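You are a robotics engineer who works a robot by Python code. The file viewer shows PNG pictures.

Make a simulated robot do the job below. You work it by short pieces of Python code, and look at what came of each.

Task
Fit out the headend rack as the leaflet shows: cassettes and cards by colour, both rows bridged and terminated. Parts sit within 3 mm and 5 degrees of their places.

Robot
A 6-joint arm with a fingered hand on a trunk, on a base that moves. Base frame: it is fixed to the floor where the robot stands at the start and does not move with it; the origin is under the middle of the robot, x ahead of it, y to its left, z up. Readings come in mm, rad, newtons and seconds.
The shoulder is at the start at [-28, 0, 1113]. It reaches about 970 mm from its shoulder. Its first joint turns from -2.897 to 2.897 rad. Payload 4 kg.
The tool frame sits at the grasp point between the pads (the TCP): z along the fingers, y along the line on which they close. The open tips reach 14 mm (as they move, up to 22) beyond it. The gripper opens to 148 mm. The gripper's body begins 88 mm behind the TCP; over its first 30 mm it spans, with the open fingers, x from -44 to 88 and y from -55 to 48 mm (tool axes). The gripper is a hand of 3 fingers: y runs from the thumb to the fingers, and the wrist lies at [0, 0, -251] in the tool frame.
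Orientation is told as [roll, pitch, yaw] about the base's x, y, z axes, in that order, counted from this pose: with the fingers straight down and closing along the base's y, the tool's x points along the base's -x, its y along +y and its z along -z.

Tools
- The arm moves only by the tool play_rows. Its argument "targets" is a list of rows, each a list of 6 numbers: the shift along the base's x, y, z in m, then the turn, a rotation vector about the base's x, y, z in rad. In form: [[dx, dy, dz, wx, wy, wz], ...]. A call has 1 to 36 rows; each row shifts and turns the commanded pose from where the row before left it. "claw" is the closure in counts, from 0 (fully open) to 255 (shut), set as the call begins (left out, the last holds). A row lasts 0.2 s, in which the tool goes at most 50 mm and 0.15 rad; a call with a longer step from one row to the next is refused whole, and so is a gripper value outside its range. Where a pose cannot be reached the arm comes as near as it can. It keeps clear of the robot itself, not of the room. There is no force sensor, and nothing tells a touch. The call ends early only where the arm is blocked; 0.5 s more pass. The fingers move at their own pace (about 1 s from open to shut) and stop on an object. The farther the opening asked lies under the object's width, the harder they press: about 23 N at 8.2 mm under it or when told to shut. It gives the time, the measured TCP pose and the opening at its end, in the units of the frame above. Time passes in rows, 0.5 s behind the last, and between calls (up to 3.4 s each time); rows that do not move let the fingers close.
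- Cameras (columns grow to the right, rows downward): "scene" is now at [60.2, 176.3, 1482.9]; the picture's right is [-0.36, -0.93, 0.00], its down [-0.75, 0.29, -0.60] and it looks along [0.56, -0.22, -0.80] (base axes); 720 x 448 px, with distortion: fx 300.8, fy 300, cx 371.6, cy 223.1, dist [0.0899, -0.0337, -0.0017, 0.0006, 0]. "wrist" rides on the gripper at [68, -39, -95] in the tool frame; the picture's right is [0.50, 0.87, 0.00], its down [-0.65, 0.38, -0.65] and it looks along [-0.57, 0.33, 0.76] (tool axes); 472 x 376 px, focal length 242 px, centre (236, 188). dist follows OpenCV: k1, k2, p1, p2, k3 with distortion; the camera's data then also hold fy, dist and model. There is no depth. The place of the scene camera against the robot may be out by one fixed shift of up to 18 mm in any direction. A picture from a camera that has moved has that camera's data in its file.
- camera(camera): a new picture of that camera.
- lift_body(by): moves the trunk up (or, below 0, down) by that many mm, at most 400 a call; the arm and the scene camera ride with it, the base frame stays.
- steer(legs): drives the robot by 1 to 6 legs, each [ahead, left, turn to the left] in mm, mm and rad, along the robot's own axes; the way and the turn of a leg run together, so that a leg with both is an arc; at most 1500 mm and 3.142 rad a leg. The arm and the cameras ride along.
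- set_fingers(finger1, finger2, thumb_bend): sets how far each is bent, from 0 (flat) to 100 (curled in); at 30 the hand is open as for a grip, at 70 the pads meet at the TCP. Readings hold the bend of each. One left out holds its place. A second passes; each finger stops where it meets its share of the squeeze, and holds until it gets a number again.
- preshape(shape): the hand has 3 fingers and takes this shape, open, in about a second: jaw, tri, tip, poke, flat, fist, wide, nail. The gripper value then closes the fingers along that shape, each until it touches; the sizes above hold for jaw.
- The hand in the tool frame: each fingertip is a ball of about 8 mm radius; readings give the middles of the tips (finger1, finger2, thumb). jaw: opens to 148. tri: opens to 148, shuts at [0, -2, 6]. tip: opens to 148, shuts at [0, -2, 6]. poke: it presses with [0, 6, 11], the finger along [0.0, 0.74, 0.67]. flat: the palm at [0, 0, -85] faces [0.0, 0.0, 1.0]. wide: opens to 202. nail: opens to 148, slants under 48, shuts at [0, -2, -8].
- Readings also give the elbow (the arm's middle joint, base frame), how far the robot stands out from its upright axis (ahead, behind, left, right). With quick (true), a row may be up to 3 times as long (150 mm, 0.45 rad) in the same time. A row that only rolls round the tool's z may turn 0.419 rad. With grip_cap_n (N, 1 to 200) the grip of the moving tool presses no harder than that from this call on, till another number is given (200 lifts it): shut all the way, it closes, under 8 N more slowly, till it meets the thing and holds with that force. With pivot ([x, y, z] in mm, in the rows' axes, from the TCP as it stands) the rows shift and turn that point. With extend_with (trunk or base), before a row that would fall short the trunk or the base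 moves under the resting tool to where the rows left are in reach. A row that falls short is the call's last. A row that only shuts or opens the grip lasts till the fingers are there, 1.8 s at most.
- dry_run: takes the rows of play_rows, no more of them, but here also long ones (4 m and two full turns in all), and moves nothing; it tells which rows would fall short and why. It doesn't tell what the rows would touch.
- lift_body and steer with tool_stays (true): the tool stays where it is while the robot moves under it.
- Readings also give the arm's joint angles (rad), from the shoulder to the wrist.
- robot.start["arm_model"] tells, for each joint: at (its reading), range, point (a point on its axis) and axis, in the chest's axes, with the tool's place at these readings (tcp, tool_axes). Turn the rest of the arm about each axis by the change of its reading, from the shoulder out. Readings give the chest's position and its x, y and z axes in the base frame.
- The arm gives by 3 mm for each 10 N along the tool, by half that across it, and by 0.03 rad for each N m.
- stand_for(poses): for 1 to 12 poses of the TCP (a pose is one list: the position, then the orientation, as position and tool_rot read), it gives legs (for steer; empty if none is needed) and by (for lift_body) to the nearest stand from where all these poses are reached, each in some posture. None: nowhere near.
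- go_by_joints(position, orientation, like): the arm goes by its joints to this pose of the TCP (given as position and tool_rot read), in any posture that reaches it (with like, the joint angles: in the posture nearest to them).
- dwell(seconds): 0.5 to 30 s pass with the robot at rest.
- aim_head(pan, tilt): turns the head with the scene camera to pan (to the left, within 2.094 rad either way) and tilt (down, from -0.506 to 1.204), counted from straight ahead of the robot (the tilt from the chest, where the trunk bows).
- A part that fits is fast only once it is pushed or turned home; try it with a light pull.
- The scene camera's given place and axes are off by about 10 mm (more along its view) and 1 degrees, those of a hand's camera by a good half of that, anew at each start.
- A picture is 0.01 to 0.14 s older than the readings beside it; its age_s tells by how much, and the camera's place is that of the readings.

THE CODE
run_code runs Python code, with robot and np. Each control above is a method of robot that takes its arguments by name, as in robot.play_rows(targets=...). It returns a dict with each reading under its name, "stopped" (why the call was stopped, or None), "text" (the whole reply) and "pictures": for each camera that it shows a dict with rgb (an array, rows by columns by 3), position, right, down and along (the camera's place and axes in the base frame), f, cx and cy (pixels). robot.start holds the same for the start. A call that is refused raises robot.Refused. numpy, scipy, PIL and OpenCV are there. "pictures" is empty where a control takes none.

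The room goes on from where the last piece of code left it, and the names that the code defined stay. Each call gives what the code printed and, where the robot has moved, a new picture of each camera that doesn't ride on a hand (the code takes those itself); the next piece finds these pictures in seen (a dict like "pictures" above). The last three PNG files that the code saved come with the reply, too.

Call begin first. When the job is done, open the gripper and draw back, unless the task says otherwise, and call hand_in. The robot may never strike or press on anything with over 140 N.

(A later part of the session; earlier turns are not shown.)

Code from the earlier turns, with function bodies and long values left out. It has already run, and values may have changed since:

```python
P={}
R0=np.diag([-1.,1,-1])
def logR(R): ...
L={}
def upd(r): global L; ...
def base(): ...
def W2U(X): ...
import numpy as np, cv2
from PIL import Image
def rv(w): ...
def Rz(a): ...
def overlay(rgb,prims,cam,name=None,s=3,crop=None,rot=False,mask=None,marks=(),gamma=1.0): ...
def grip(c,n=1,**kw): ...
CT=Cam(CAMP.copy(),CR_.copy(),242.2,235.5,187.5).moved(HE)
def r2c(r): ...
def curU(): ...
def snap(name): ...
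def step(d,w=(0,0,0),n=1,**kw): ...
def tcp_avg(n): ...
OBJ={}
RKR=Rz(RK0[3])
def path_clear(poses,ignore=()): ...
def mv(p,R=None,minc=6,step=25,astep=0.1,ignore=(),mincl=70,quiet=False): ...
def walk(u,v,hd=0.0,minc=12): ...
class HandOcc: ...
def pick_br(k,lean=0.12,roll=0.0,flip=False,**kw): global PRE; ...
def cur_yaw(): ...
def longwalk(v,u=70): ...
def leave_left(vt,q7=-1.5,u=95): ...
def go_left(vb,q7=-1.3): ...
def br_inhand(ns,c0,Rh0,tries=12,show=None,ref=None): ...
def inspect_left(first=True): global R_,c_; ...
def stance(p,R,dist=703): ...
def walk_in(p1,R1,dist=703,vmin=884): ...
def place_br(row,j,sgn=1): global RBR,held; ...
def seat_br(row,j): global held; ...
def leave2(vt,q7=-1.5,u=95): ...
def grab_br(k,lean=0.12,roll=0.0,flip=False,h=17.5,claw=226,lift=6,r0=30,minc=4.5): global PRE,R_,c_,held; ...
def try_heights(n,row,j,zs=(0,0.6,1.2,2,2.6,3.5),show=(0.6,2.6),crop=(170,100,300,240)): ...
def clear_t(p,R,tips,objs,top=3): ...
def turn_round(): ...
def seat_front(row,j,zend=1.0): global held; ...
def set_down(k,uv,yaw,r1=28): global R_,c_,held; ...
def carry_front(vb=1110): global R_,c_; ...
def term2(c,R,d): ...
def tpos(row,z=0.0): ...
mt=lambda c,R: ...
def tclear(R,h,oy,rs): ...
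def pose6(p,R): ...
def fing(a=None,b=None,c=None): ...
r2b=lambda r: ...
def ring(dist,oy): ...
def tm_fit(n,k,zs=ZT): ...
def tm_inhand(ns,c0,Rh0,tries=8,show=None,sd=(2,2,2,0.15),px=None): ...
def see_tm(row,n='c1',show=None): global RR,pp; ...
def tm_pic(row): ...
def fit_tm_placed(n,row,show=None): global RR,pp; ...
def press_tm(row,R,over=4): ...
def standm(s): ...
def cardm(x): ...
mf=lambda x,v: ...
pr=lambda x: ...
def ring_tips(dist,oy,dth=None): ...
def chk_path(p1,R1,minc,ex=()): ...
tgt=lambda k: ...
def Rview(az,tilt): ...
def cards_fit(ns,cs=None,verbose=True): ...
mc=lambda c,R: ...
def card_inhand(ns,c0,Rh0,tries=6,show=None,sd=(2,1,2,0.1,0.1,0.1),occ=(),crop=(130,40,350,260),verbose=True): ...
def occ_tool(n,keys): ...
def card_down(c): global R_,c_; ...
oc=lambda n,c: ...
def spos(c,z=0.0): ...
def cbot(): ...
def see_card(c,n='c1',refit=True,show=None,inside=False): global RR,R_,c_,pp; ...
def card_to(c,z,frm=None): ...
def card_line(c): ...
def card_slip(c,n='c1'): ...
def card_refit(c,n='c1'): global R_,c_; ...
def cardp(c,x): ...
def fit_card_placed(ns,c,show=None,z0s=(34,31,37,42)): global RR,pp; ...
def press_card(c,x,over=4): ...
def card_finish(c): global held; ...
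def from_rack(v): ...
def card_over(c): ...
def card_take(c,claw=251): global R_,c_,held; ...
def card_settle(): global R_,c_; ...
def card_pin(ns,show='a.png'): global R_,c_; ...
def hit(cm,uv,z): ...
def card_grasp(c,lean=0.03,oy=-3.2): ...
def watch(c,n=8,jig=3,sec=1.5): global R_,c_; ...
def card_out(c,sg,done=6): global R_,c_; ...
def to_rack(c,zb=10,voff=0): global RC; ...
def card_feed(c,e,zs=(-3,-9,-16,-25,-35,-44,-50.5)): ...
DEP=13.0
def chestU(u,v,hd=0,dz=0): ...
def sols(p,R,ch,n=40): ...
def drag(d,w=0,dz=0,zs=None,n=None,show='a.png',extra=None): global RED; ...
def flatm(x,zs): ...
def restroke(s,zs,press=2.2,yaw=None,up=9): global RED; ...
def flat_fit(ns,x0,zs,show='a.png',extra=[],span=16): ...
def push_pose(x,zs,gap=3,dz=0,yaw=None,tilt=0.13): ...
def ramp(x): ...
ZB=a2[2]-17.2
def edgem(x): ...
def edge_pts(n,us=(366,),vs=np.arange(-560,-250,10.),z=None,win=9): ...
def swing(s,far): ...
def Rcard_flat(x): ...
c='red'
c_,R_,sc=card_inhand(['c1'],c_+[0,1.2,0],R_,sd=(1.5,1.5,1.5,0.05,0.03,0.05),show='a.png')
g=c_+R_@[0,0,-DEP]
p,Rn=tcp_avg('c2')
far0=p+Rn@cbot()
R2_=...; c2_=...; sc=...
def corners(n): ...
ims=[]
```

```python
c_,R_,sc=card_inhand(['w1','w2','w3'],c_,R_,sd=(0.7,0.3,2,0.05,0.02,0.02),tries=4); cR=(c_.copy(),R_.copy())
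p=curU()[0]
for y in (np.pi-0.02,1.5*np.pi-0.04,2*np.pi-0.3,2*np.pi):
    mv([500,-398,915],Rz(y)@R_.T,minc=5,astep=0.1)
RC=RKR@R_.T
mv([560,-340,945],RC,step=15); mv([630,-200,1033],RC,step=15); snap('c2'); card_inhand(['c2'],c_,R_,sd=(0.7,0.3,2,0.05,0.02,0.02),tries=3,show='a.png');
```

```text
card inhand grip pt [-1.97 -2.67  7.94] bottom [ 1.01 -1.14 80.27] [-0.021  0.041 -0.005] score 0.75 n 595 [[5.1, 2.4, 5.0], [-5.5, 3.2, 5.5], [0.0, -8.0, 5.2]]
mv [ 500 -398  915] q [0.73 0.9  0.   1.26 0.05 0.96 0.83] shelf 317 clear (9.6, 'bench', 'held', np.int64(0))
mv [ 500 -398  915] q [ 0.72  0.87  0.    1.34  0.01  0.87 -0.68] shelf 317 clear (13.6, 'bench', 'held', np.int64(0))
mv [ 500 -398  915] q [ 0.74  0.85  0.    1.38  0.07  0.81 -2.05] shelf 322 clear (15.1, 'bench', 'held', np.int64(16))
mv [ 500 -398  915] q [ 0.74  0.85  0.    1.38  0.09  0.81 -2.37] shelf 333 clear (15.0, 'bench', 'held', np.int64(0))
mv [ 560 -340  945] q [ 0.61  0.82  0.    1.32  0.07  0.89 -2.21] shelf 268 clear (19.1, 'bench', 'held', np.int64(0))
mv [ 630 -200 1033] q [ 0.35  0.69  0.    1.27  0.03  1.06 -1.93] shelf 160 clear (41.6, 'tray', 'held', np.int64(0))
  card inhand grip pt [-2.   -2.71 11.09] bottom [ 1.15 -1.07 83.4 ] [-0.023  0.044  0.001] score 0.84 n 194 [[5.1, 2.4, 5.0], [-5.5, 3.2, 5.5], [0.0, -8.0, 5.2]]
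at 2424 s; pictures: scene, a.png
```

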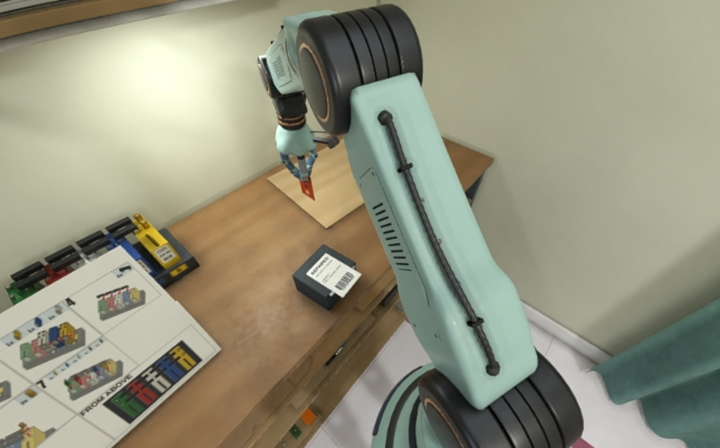

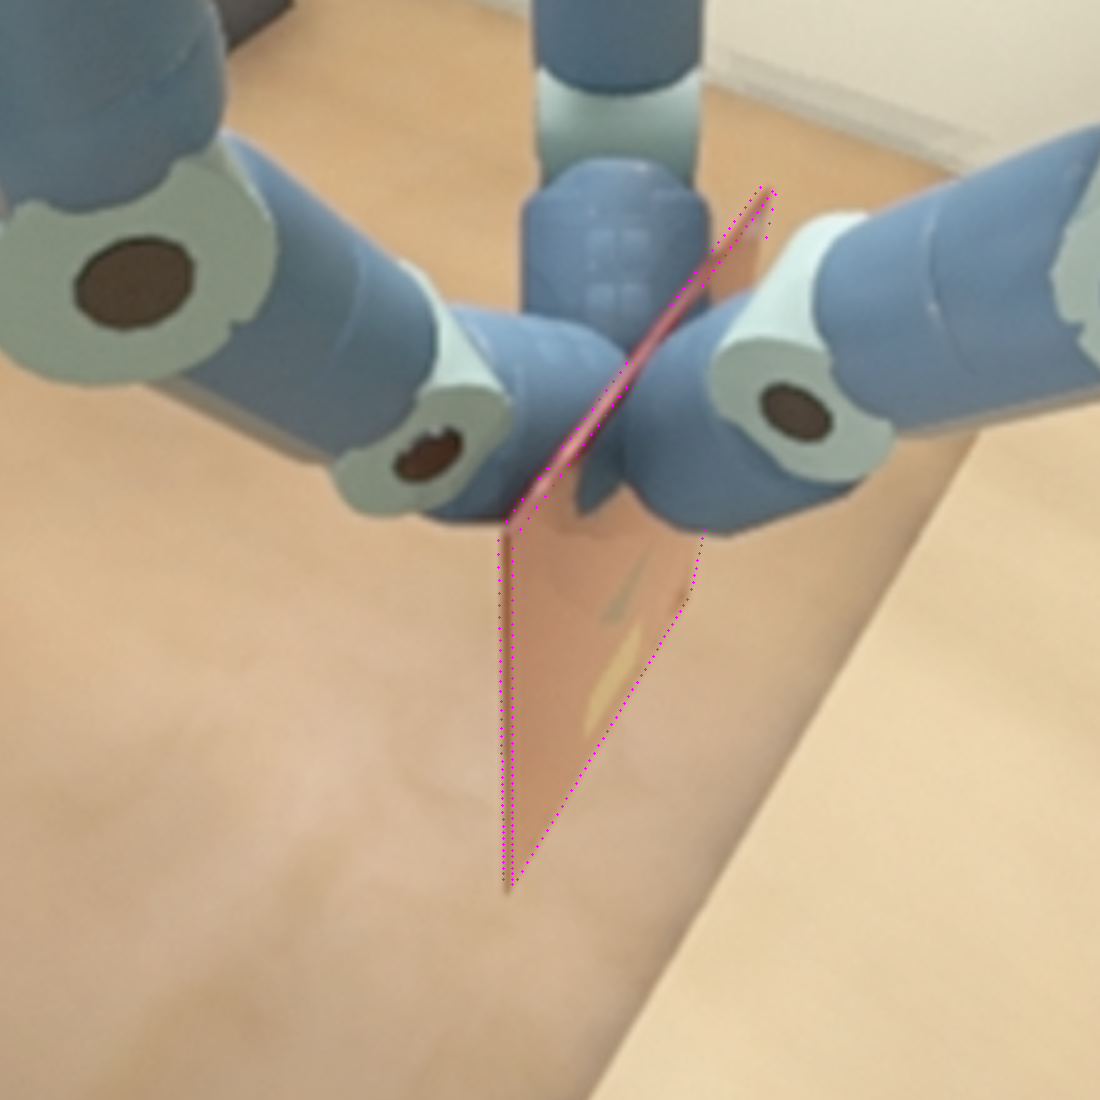

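```python
p,R=curU(); step([0,0,912-p[2]],n=14); snap('c2'); c_,R_,sc=card_inhand(['c2'],c_+[0,0,3],R_,sd=(0.7,0.3,3,0.05,0.02,0.02),tries=4,show='b.png')
p,R=tcp_avg('c2'); b=p+R@cbot(); print('bottom',b,logR(R@R_))
if sc>0.5:
    step([0,0,ZB+0.3-b[2]],n=4); step([0,0,-(cbot()[2]-77.3)],n=6); snap('c2'); print(tcp_avg('c2')[0])
    c_,R_,sc=card_inhand(['c2'],c_-[0,0,cbot()[2]-78],R_,sd=(0.7,0.3,3,0.05,0.02,0.02),tries=6,show='a.png')
```

```text
card inhand grip pt [-2.26 -2.59 11.36] bottom [ 0.94 -0.95 83.67] [-0.023  0.044 -0.003] score 0.74 n 188 [[5.1, 2.4, 5.0], [-5.5, 3.2, 5.5], [0.0, -8.0, 5.2]]
bottom [ 634.328 -203.546  829.565] [ 0.003 -0.002 -0.003]
[ 630.372 -199.725  901.06 ]
  card inhand grip pt [-2.2  -2.5   9.75] bottom [ 0.69 -0.76 82.07] [-0.024  0.04  -0.007] score 0.68 n 192 [[5.6, 3.3, 5.4], [-4.5, 3.4, 4.4], [0.0, -8.0, 5.2]]
at 2430 s; pictures: scene, b.png, a.png
```

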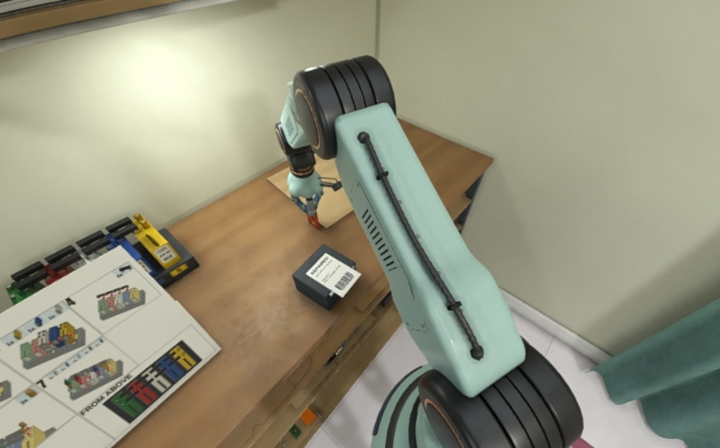

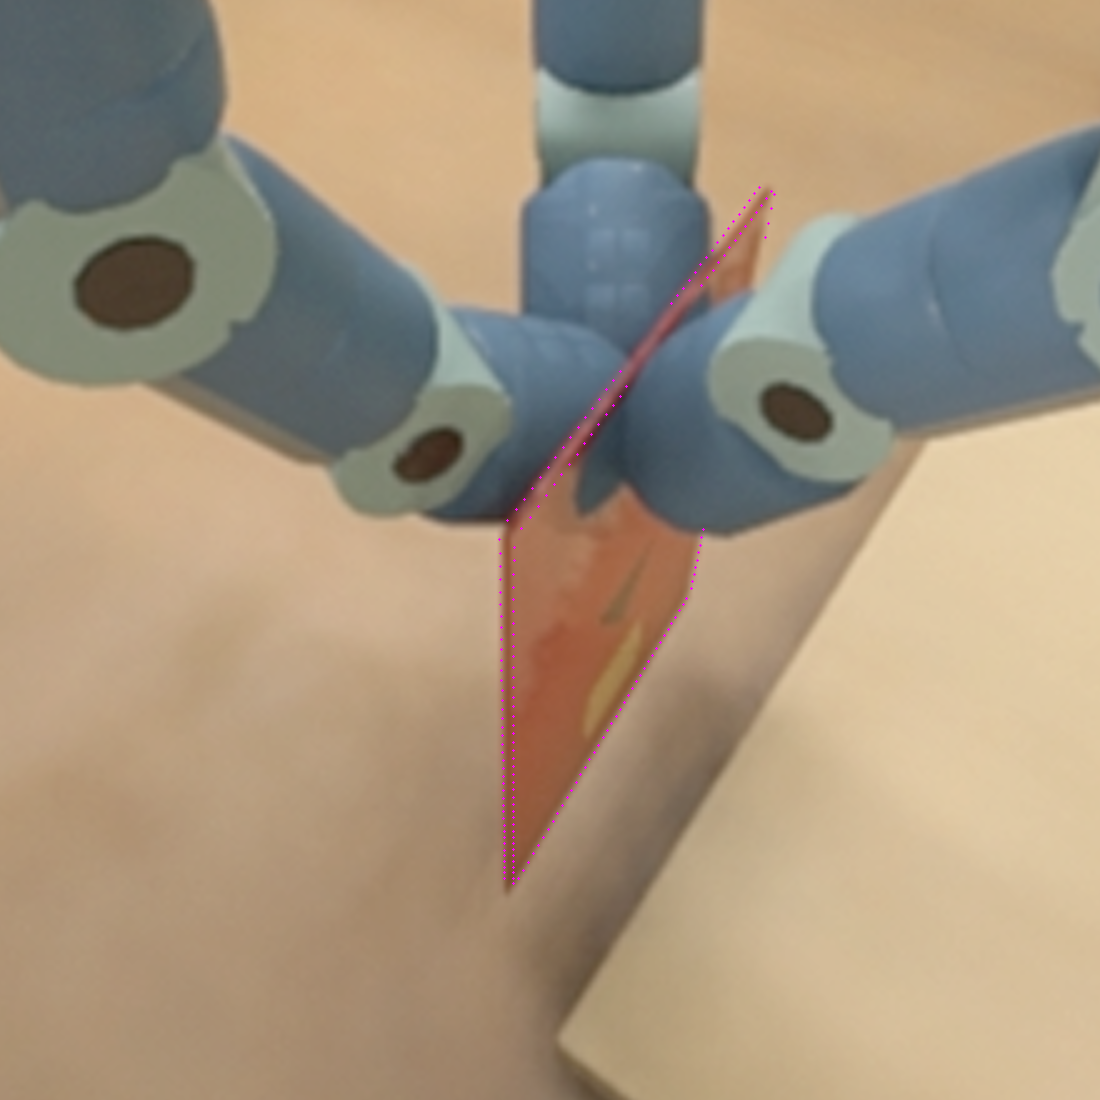

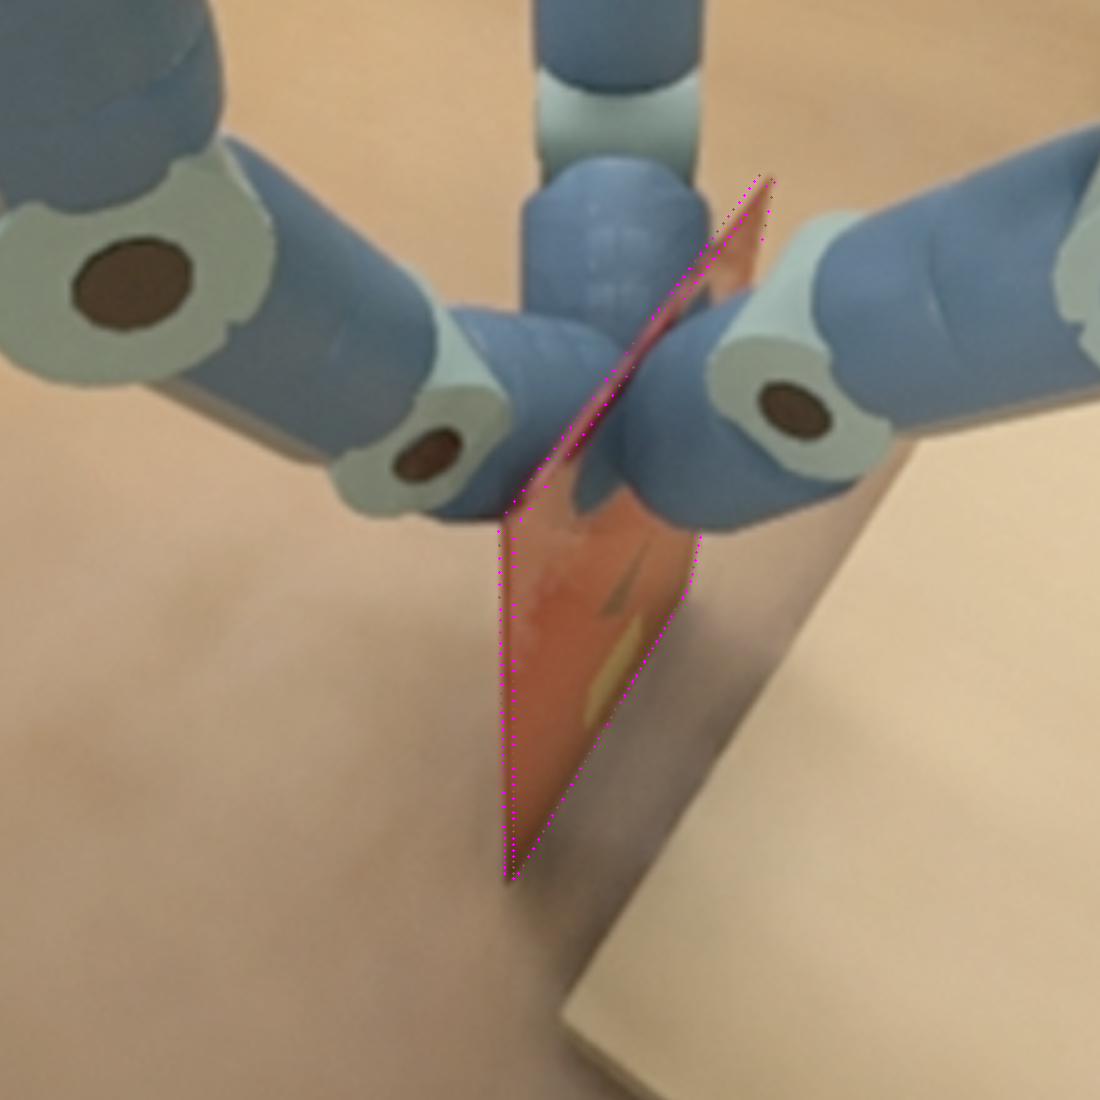

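```python
step([0,0,3.2],n=3); snap('c2'); print(tcp_avg('c2')[0]); grip(r2c(12),4,grip_cap_n=8); upd(robot.dwell(seconds=1)); print(np.round(L['fingertips'],1).tolist())
snap('c2'); p,R=tcp_avg('c2'); step([0,0,ZB+77.0-p[2]],n=5); snap('c2'); print(tcp_avg('c2')[0])
c_,R_,sc=card_inhand(['c2'],c_-[0,0,cbot()[2]-77.5],R_,sd=(0.7,1.5,2,0.05,0.02,0.02),tries=8,show='a.png')
```

```text
[ 630.292 -200.151  901.677]
[[10.4, 6.6, 5.3], [-10.1, 5.8, 5.3], [0.2, -13.2, 5.9]]
[ 629.992 -200.1    898.921]
  card inhand grip pt [-2.79 -3.04  6.42] bottom [-0.22 -1.3  78.75] [-0.024  0.035 -0.009] score 0.65 n 191 [[10.4, 6.6, 5.3], [-10.1, 5.8, 5.3], [0.2, -13.2, 5.9]]
at 2435 s; pictures: scene, a.png
```

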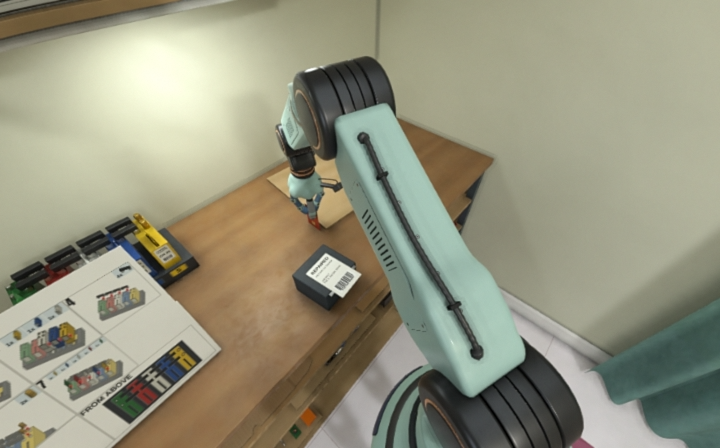

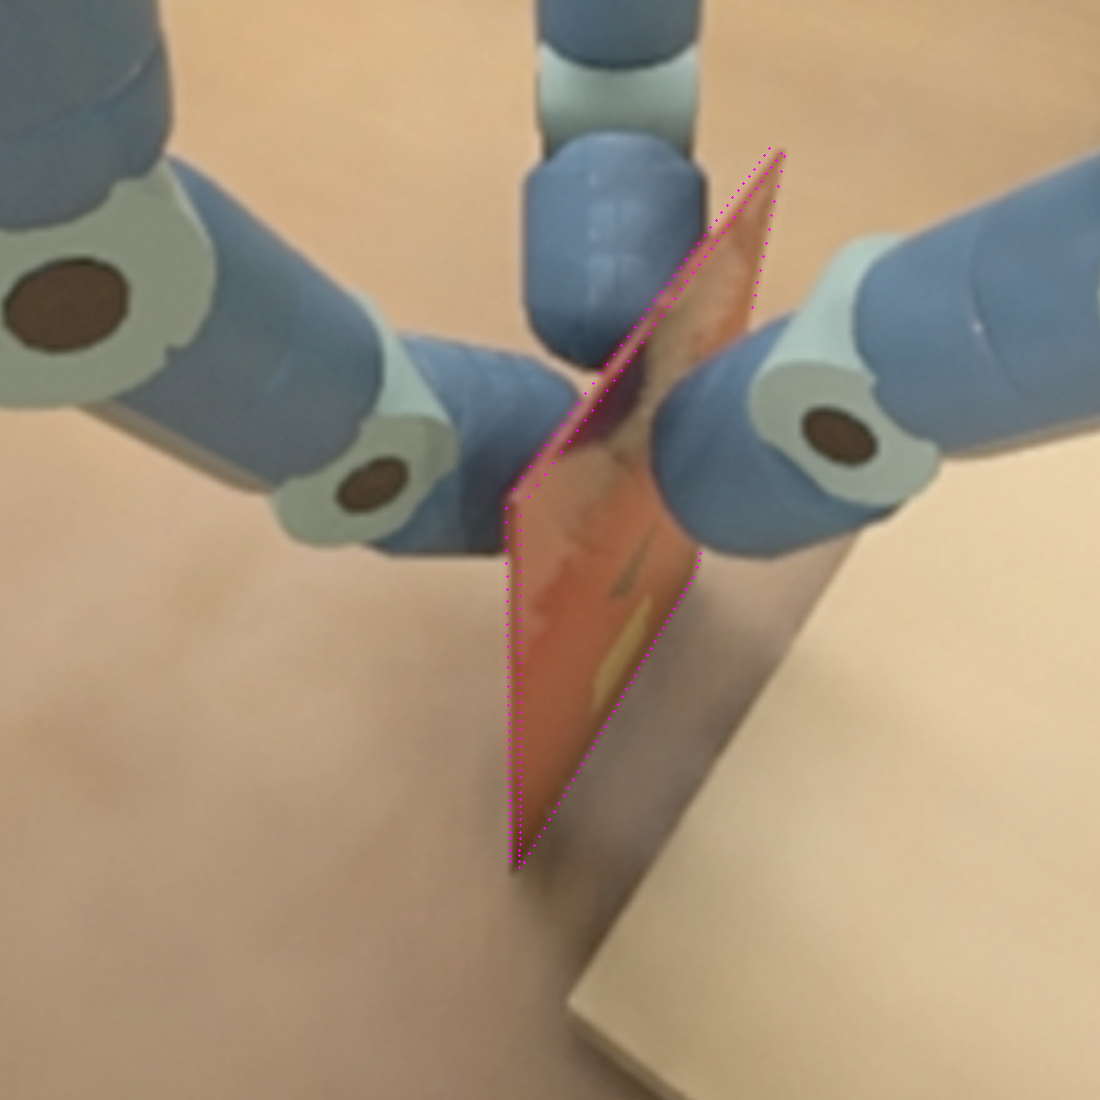

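```python
p,R=tcp_avg('c2'); Rc=R@R_; R2=Rc@rv([0,-0.035,0])@R0; w=logR(R2@R.T); print(w)
step([1.4,-1.3,-2.2],w,n=4); snap('c0'); p2,Rr2=tcp_avg('c0'); print(p2)
cw=Rr2.T@(p+R@c_-p2); c_,R_,sc=card_inhand(['c0'],cw,Rr2.T@Rc,sd=(0.7,1.5,1.5,0.02,0.02,0.02),tries=6,show='b.png')
grip(255,8,grip_cap_n=14); upd(robot.dwell(seconds=1.5)); snap('c1'); c_,R_,sc=card_inhand(['c1'],c_,R_,sd=(0.7,1.5,1.5,0.03,0.02,0.03),tries=6)
step([0,0,5],n=3); upd(robot.dwell(seconds=1.5)); snap('c2'); c_,R_,sc=card_inhand(['c2'],c_,R_,sd=(0.7,0.7,1.5,0.03,0.02,0.03),tries=6,show='a.png')
```

```text
[0.024 0.    0.009]
[ 632.299 -201.762  895.01 ]
  card inhand grip pt [-1.16 -4.01  3.52] bottom [ 1.02 -1.68 75.85] [-0.032  0.03  -0.002] score 0.64 n 185 [[10.4, 6.6, 5.3], [-10.1, 5.8, 5.3], [0.2, -13.2, 5.9]]
  card inhand grip pt [-1.67 -2.04  3.27] bottom [ 1.44  0.15 75.57] [-0.03   0.043 -0.003] score 0.66 n 189 [[4.7, 4.6, 4.9], [-5.3, 4.1, 4.1], [-0.2, -6.8, 5.3]]
  card inhand grip pt [-2.1  -1.85  3.87] bottom [ 1.27  0.36 76.16] [-0.031  0.047  0.001] score 0.72 n 191 [[4.7, 4.6, 4.9], [-5.3, 4.1, 4.1], [-0.2, -6.8, 5.3]]
at 2442 s; pictures: scene, b.png, a.png
```

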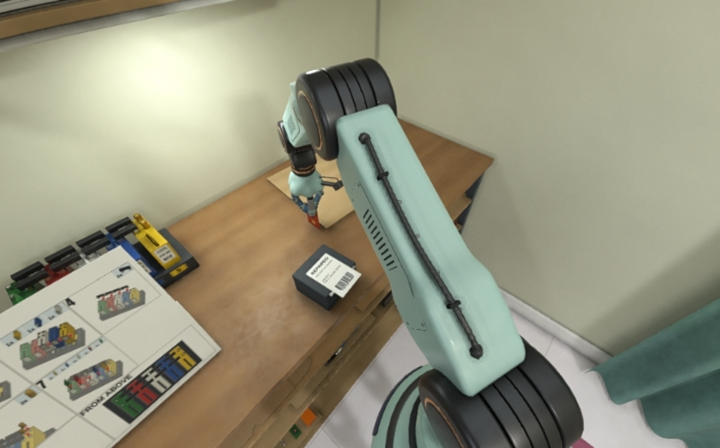

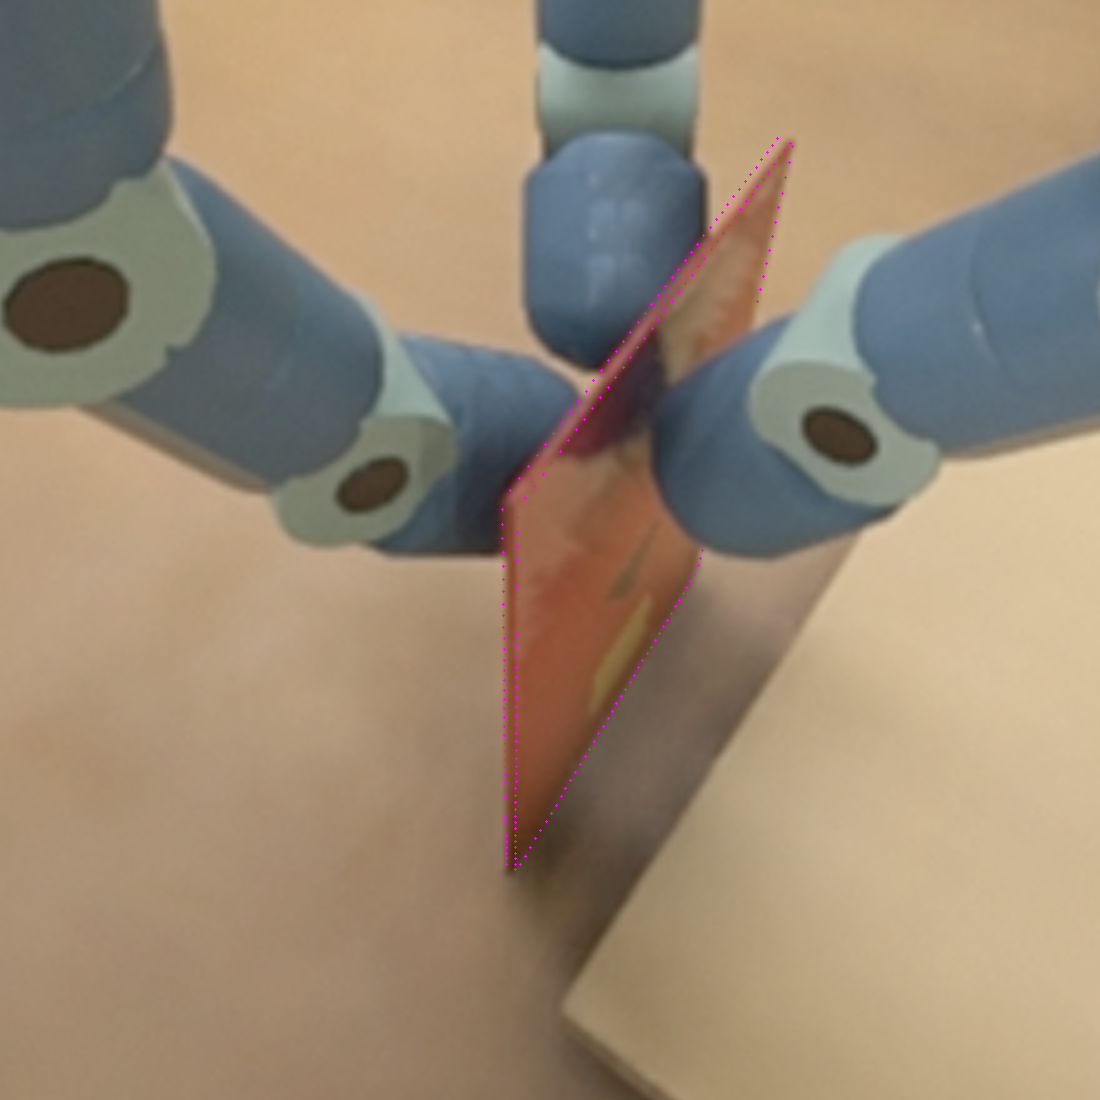

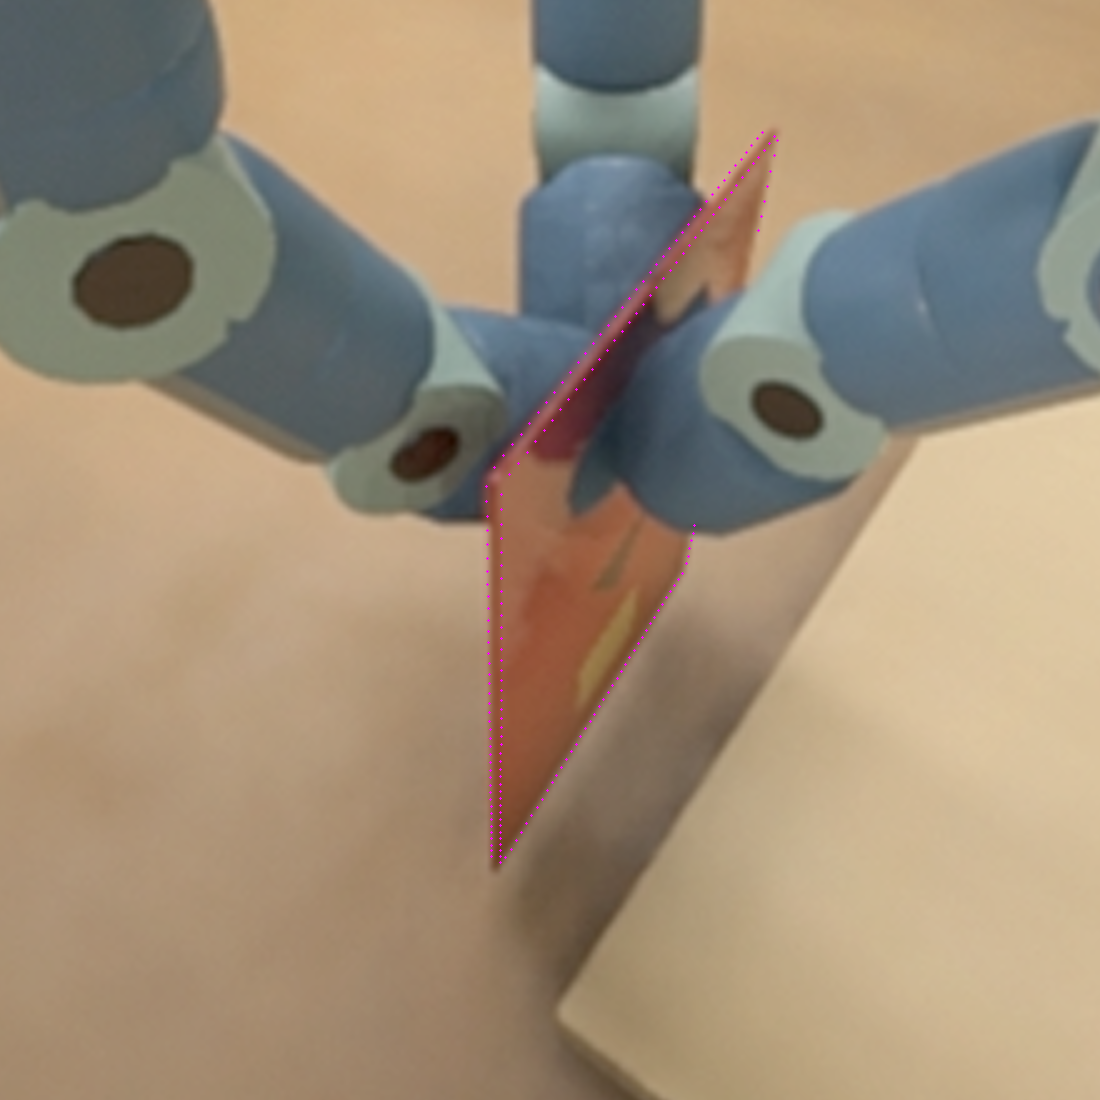

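```python
R_=rv([-0.03,0.044,-0.001])@R0; c_=np.array([-1.75,-2.0,3.4])-R_@[0,0,-DEP]; RC=RKR@R_.T; ims=[]
def chk(n):
    snap(n); a,Ra,sc=card_inhand([n],c_,R_,sd=(0.7,0.3,2,0.05,0.02,0.02),tries=4); ims.append(overlay(P[n]['rgb'],mc(c_,R_),CT,None,mask=HandOcc(P[n]['tips'],(2,)),rot=True,s=5,crop=(185,60,275,240),gamma=0.7))
    if sc<0.5 or (a+Ra@[0,0,-DEP])[2]>6.5: Image.fromarray(np.hstack(ims)).save('a.png'); raise RuntimeError('slip?')
mv([640,-200,930],RC,step=10,minc=2); chk('w0'); mv([680,-150,1030],RC,step=12); chk('w1')
o=W2U(base()[0]); mv([o[0]+660,o[1],1030],RC,step=12,mincl=64); chk('w2'); Image.fromarray(np.hstack(ims)).save('a.png'); print(o,curU()[0])
```

```text
mv [ 640 -200  930] q [ 0.34  0.85  0.    1.29  0.02  0.87 -1.92] shelf 220 clear (12.0, 'bench', 'held', np.int64(0))
  card inhand grip pt [-1.97 -1.89  3.58] bottom [ 1.49  0.35 75.87] [-0.031  0.048 -0.002] score 0.78 n 198 [[4.7, 4.6, 4.9], [-5.3, 4.1, 4.1], [-0.2, -6.8, 5.3]]
mv [ 680 -150 1030] q [ 0.25  0.79  0.    1.09  0.    1.13 -1.82] shelf 121 clear (44.4, 'tray', 'held', np.int64(0))
  card inhand grip pt [-2.   -1.91  3.48] bottom [ 1.53  0.36 75.76] [-0.031  0.049 -0.003] score 0.8 n 198 [[4.7, 4.6, 4.9], [-5.3, 4.1, 4.1], [-0.2, -6.8, 5.3]]
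mv [ 713.   18. 1030.] q [-0.02  0.83  0.    1.   -0.03  1.18 -1.54] shelf 97 clear (109.5, 'yellow', 'held', np.int64(14))
  card inhand grip pt [-2.1  -1.92  3.86] bottom [ 1.3   0.51 76.14] [-0.034  0.047  0.002] score 0.76 n 199 [[4.7, 4.6, 4.9], [-5.3, 4.1, 4.1], [-0.2, -6.8, 5.3]]
[53.262 18.225  0.   ] [ 715.232   16.488 1029.1  ]
at 2449 s; pictures: scene, a.png
```

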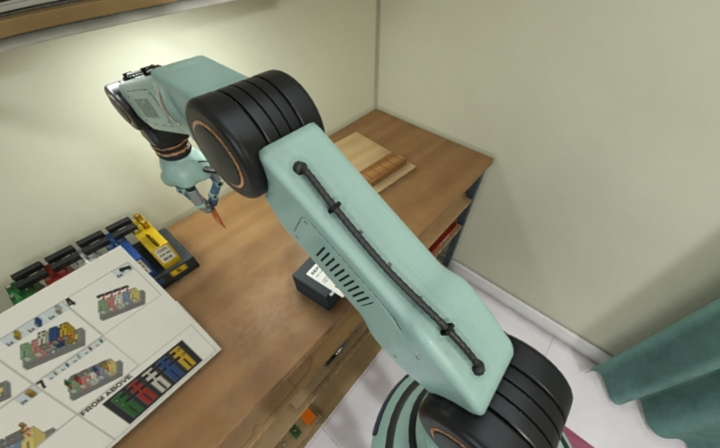

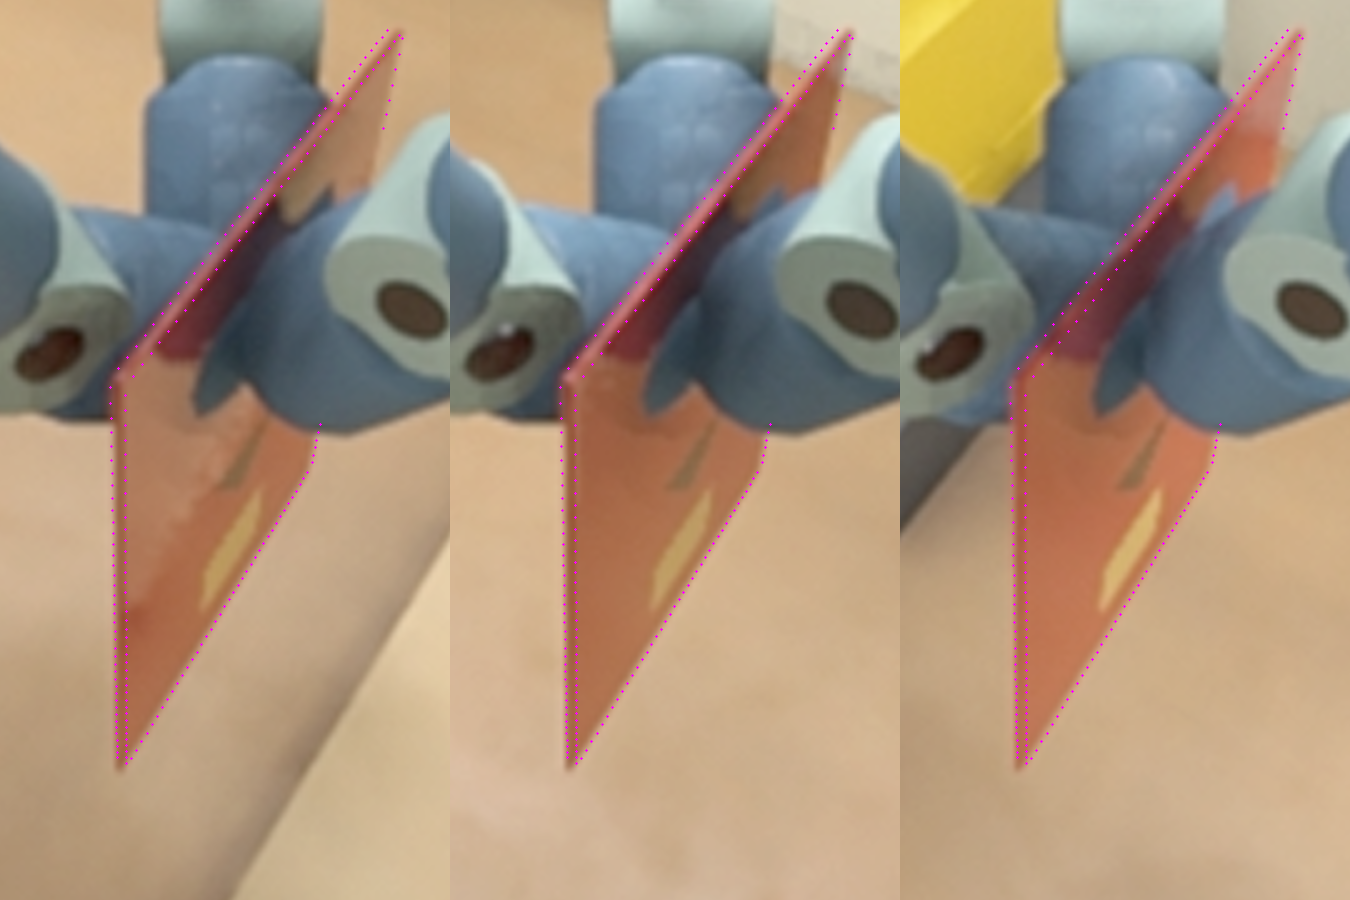

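```python
p,R=curU(); o=W2U(base()[0])
for du in (5,10,15,20,25):
    poses=[(p+[du,dv,0],R) for dv in np.linspace(0,300,31)]
    print(o[0]+du,path_clear(poses),path_clear(poses,ignore=('card_yellow','card_blue','card_white','card_green','yellow','blue','white','red')))
print(OBJ['leaflet'])
```

```text
58.26211694810873 (14.5, 'leaflet', 'cam', np.int64(30)) (14.5, 'leaflet', 'cam', np.int64(30))
63.26211694810873 (14.1, 'leaflet', 'cam', np.int64(30)) (14.1, 'leaflet', 'cam', np.int64(30))
68.26211694810874 (14.2, 'leaflet', 'cam', np.int64(21)) (14.2, 'leaflet', 'cam', np.int64(21))
73.26211694810874 (9.3, 'card_yellow', 'held', np.int64(13)) (14.7, 'leaflet', 'cam', np.int64(21))
78.26211694810874 (4.5, 'card_yellow', 'held', np.int64(13)) (15.9, 'leaflet', 'cam', np.int64(21))
[('box', array([579., 394., 954.]), array([[ 0.485, -0.023, -0.874],
       [ 0.011,  1.   , -0.02 ],
       [ 0.875,  0.   ,  0.485]]), array([149., 211.,   3.]), False), ('box', array([605., 394., 890.]), array([[ 1.   , -0.023,  0.   ],
       [ 0.023,  1.   ,  0.   ],
       [ 0.   ,  0.   ,  1.   ]]), array([ 60., 211.,  68.]), False)]
at 2449 s; pictures: none, as the robot has not moved
```

```python
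b=RC@cbot(); v=spos('red')[1]-b[1]; dv=curU()[0][1]-W2U(base()[0])[1]; print(v,dv)
upd(robot.aim_head(pan=0.0,tilt=0.6)); ims=[]
walk(60,v-dv,minc=7); print(curU()[0]); chk('w0')
walk(111,v-dv,minc=7); print(curU()[0]); chk('w1'); Image.fromarray(np.hstack(ims)).save('b.png')
e,w=see_card('red',refit=False,show='a.png')
```

```text
318.11685025432865 -1.7365041783343216
walk (60, np.float64(319.85335443266297), 0.0) clear (12.7, 'leaflet', 'f12', np.int64(11)) base now [ 64.2 317.7   0. ] -0.001
[ 721.537  318.745 1030.   ]
  card inhand grip pt [-1.15 -2.01  4.05] bottom [ 2.37  0.28 76.33] [-0.031  0.049  0.009] score 0.54 n 154 [[4.7, 4.6, 4.9], [-5.3, 4.1, 4.1], [-0.2, -6.8, 5.3]]
walk (111, np.float64(319.85335443266297), 0.0) clear (13.1, 'red', 'held', np.int64(23)) base now [108.8 322.6   0. ] -0.005
[ 766.989  321.064 1029.5  ]
  card inhand grip pt [-1.69 -2.08  4.11] bottom [ 2.58 -0.93 76.38] [-0.016  0.059  0.008] score 0.54 n 163 [[4.7, 4.6, 4.9], [-5.3, 4.1, 4.1], [-0.2, -6.8, 5.3]]
   card bottom off (u,v,up) [-31.9    3.35  12.63] rot [-0.    -0.004 -0.   ] n 1286 0.26 read-seen [-0.2 -0.5  0.3]
at 2456 s; pictures: scene, b.png, a.png
```

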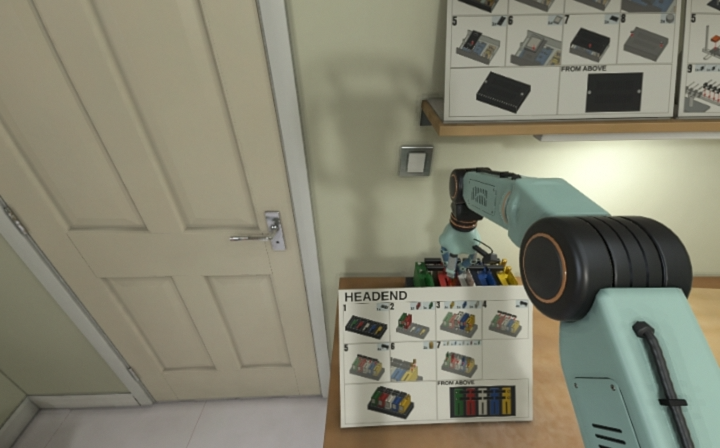

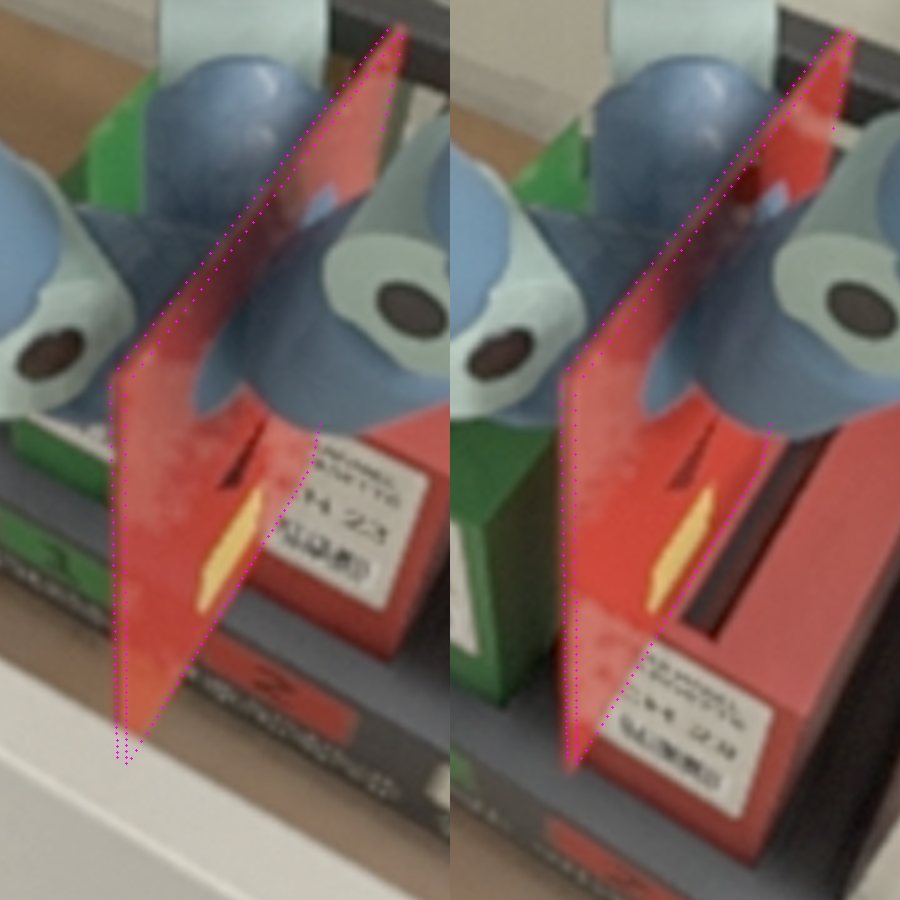

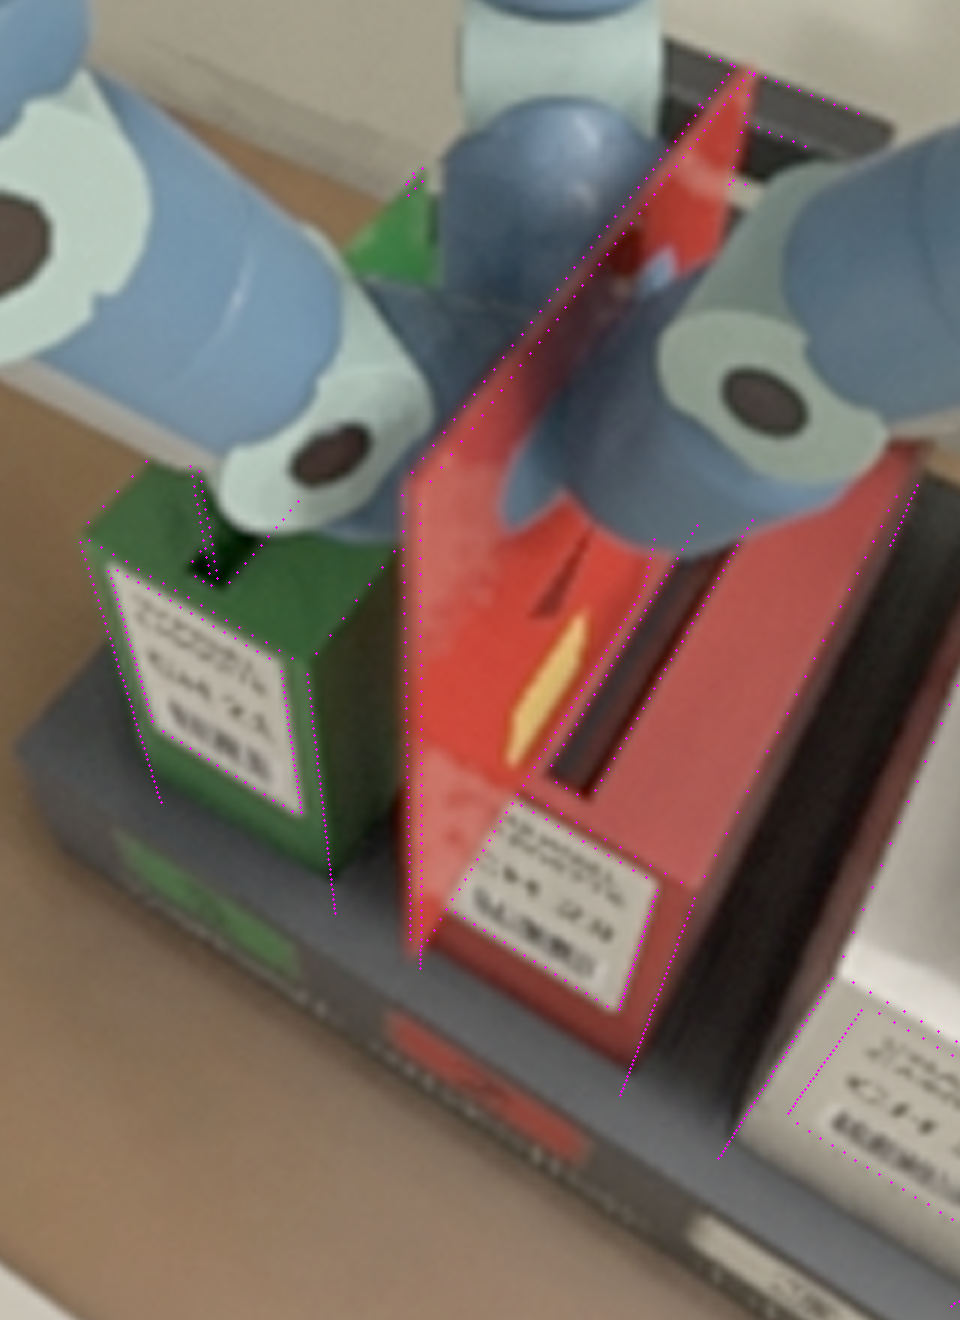

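```python
t=spos('red',10)-RC@cbot(); mv(t+[-2,0,0],RC,minc=6,step=10,mincl=64); e=card_line('red')
```

```text
mv [ 797.  318. 1027.] q [-0.01  0.96  0.    0.76 -0.03  1.3  -1.55] shelf 88 clear (10.0, 'red', 'held', np.int64(3))
   card bottom off (u,v,up) [-1.63 -0.14  9.89] rot [ 0.001 -0.003 -0.001] n 1345 0.3 read-seen [-0.4 -0.6 -0.3]
   card bottom off (u,v,up) [0.87 0.32 7.32] rot [ 0.001 -0.003 -0.001] n 1324 0.3 read-seen [-0.3 -0.3 -0.3]
   card bottom off (u,v,up) [-1.28  0.79  2.62] rot [ 0.001  0.004 -0.001] n 1337 0.31 read-seen [ 0.  -0.2 -0.4]
   card bottom off (u,v,up) [0.44 0.21 5.05] rot [ 0.001  0.004 -0.001] n 1347 0.32 read-seen [ 0.1 -0.3  0.1]
   card bottom off (u,v,up) [0.06 0.39 2.42] rot [ 0.001  0.005 -0.001] n 1335 0.31 read-seen [ 0.6  0.1 -0.6]
at 2460 s; pictures: scene, a.png
```

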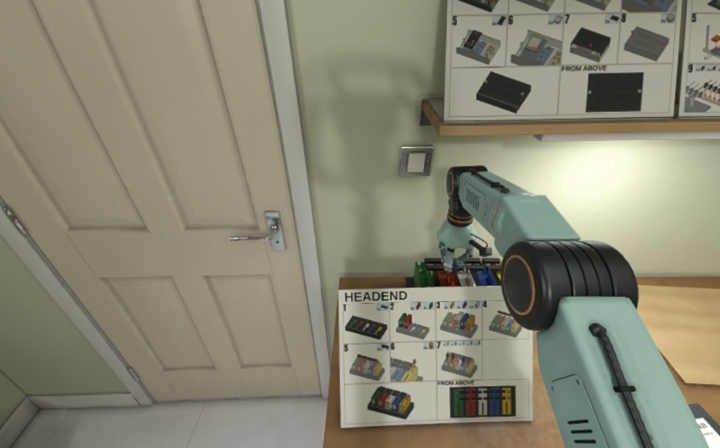

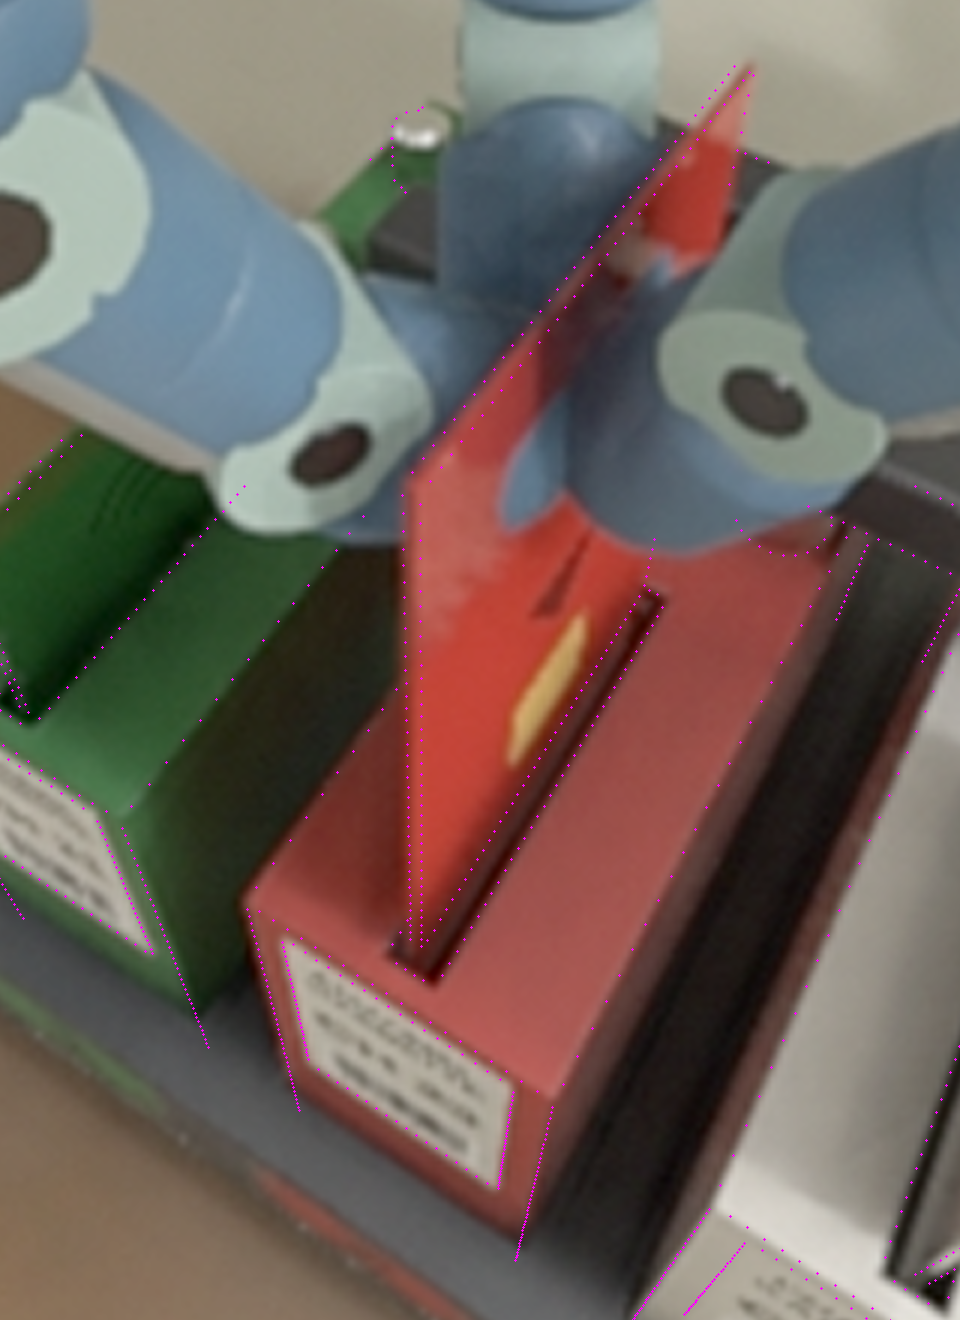

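```python
e,d=card_feed('red',e)
```

```text
card bottom off (u,v,up) [-0.17 -0.66 -2.45] rot [ 0.001  0.005 -0.001] n 1332 0.32 read-seen [-0.1  0.1 -1.1]
      slip in hand [0.5 0.  0.3] [-0.012  0.003  0.011] 0.52 [[5, 5, 5], [-5, 4, 4], [0, -7, 5]]
   card bottom off (u,v,up) [ -0.48   0.24 -10.17] rot [ 0.001  0.004 -0.001] n 1300 0.29 read-seen [-0.2 -0.2  0.3]
      slip in hand [-0.  -0.1  0.3] [-0.001 -0.001  0.006] 0.55 [[5, 5, 5], [-5, 4, 4], [0, -7, 5]]
   card bottom off (u,v,up) [ -0.57   0.23 -15.31] rot [ 0.001  0.004 -0.001] n 1308 0.29 read-seen [-0.5  0.  -0.1]
      slip in hand [-0.1 -0.1  0.2] [-0.003 -0.     0.005] 0.58 [[5, 5, 5], [-5, 4, 4], [0, -7, 5]]
   card bottom off (u,v,up) [  0.66   0.29 -24.29] rot [ 0.001  0.005 -0.   ] n 1297 0.31 read-seen [ 0.2 -0.4 -0.6]
      slip in hand [-0.4 -0.1  0.4] [-0.001  0.01   0.004] 0.55 [[5, 5, 5], [-5, 4, 4], [0, -7, 5]]
   card bottom off (u,v,up) [  0.56  -0.68 -35.86] rot [0.002 0.005 0.   ] n 1344 0.29 read-seen [-0.2 -0.1 -0.3]
      slip in hand [-0.2 -0.   0.7] [-0.007  0.01   0.001] 0.56 [[5, 5, 5], [-5, 4, 4], [0, -7, 5]]
   card bottom off (u,v,up) [  0.05  -0.59 -43.56] rot [0.001 0.005 0.001] n 1334 0.29 read-seen [-0.6  0.4  0.5]
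      slip in hand [-0.1  0.   0.6] [-0.008  0.006 -0.003] 0.62 [[5, 5, 5], [-5, 4, 4], [0, -7, 5]]
   card bottom off (u,v,up) [ -0.06   0.38 -50.17] rot [0.002 0.005 0.001] n 1283 0.28 read-seen [-0.2 -1.3 -0.7]
      slip in hand [-0.   0.1  0.4] [0.005 0.001 0.003] 0.67 [[5, 5, 5], [-5, 4, 4], [0, -7, 5]]
at 2465 s; pictures: scene, a.png
```

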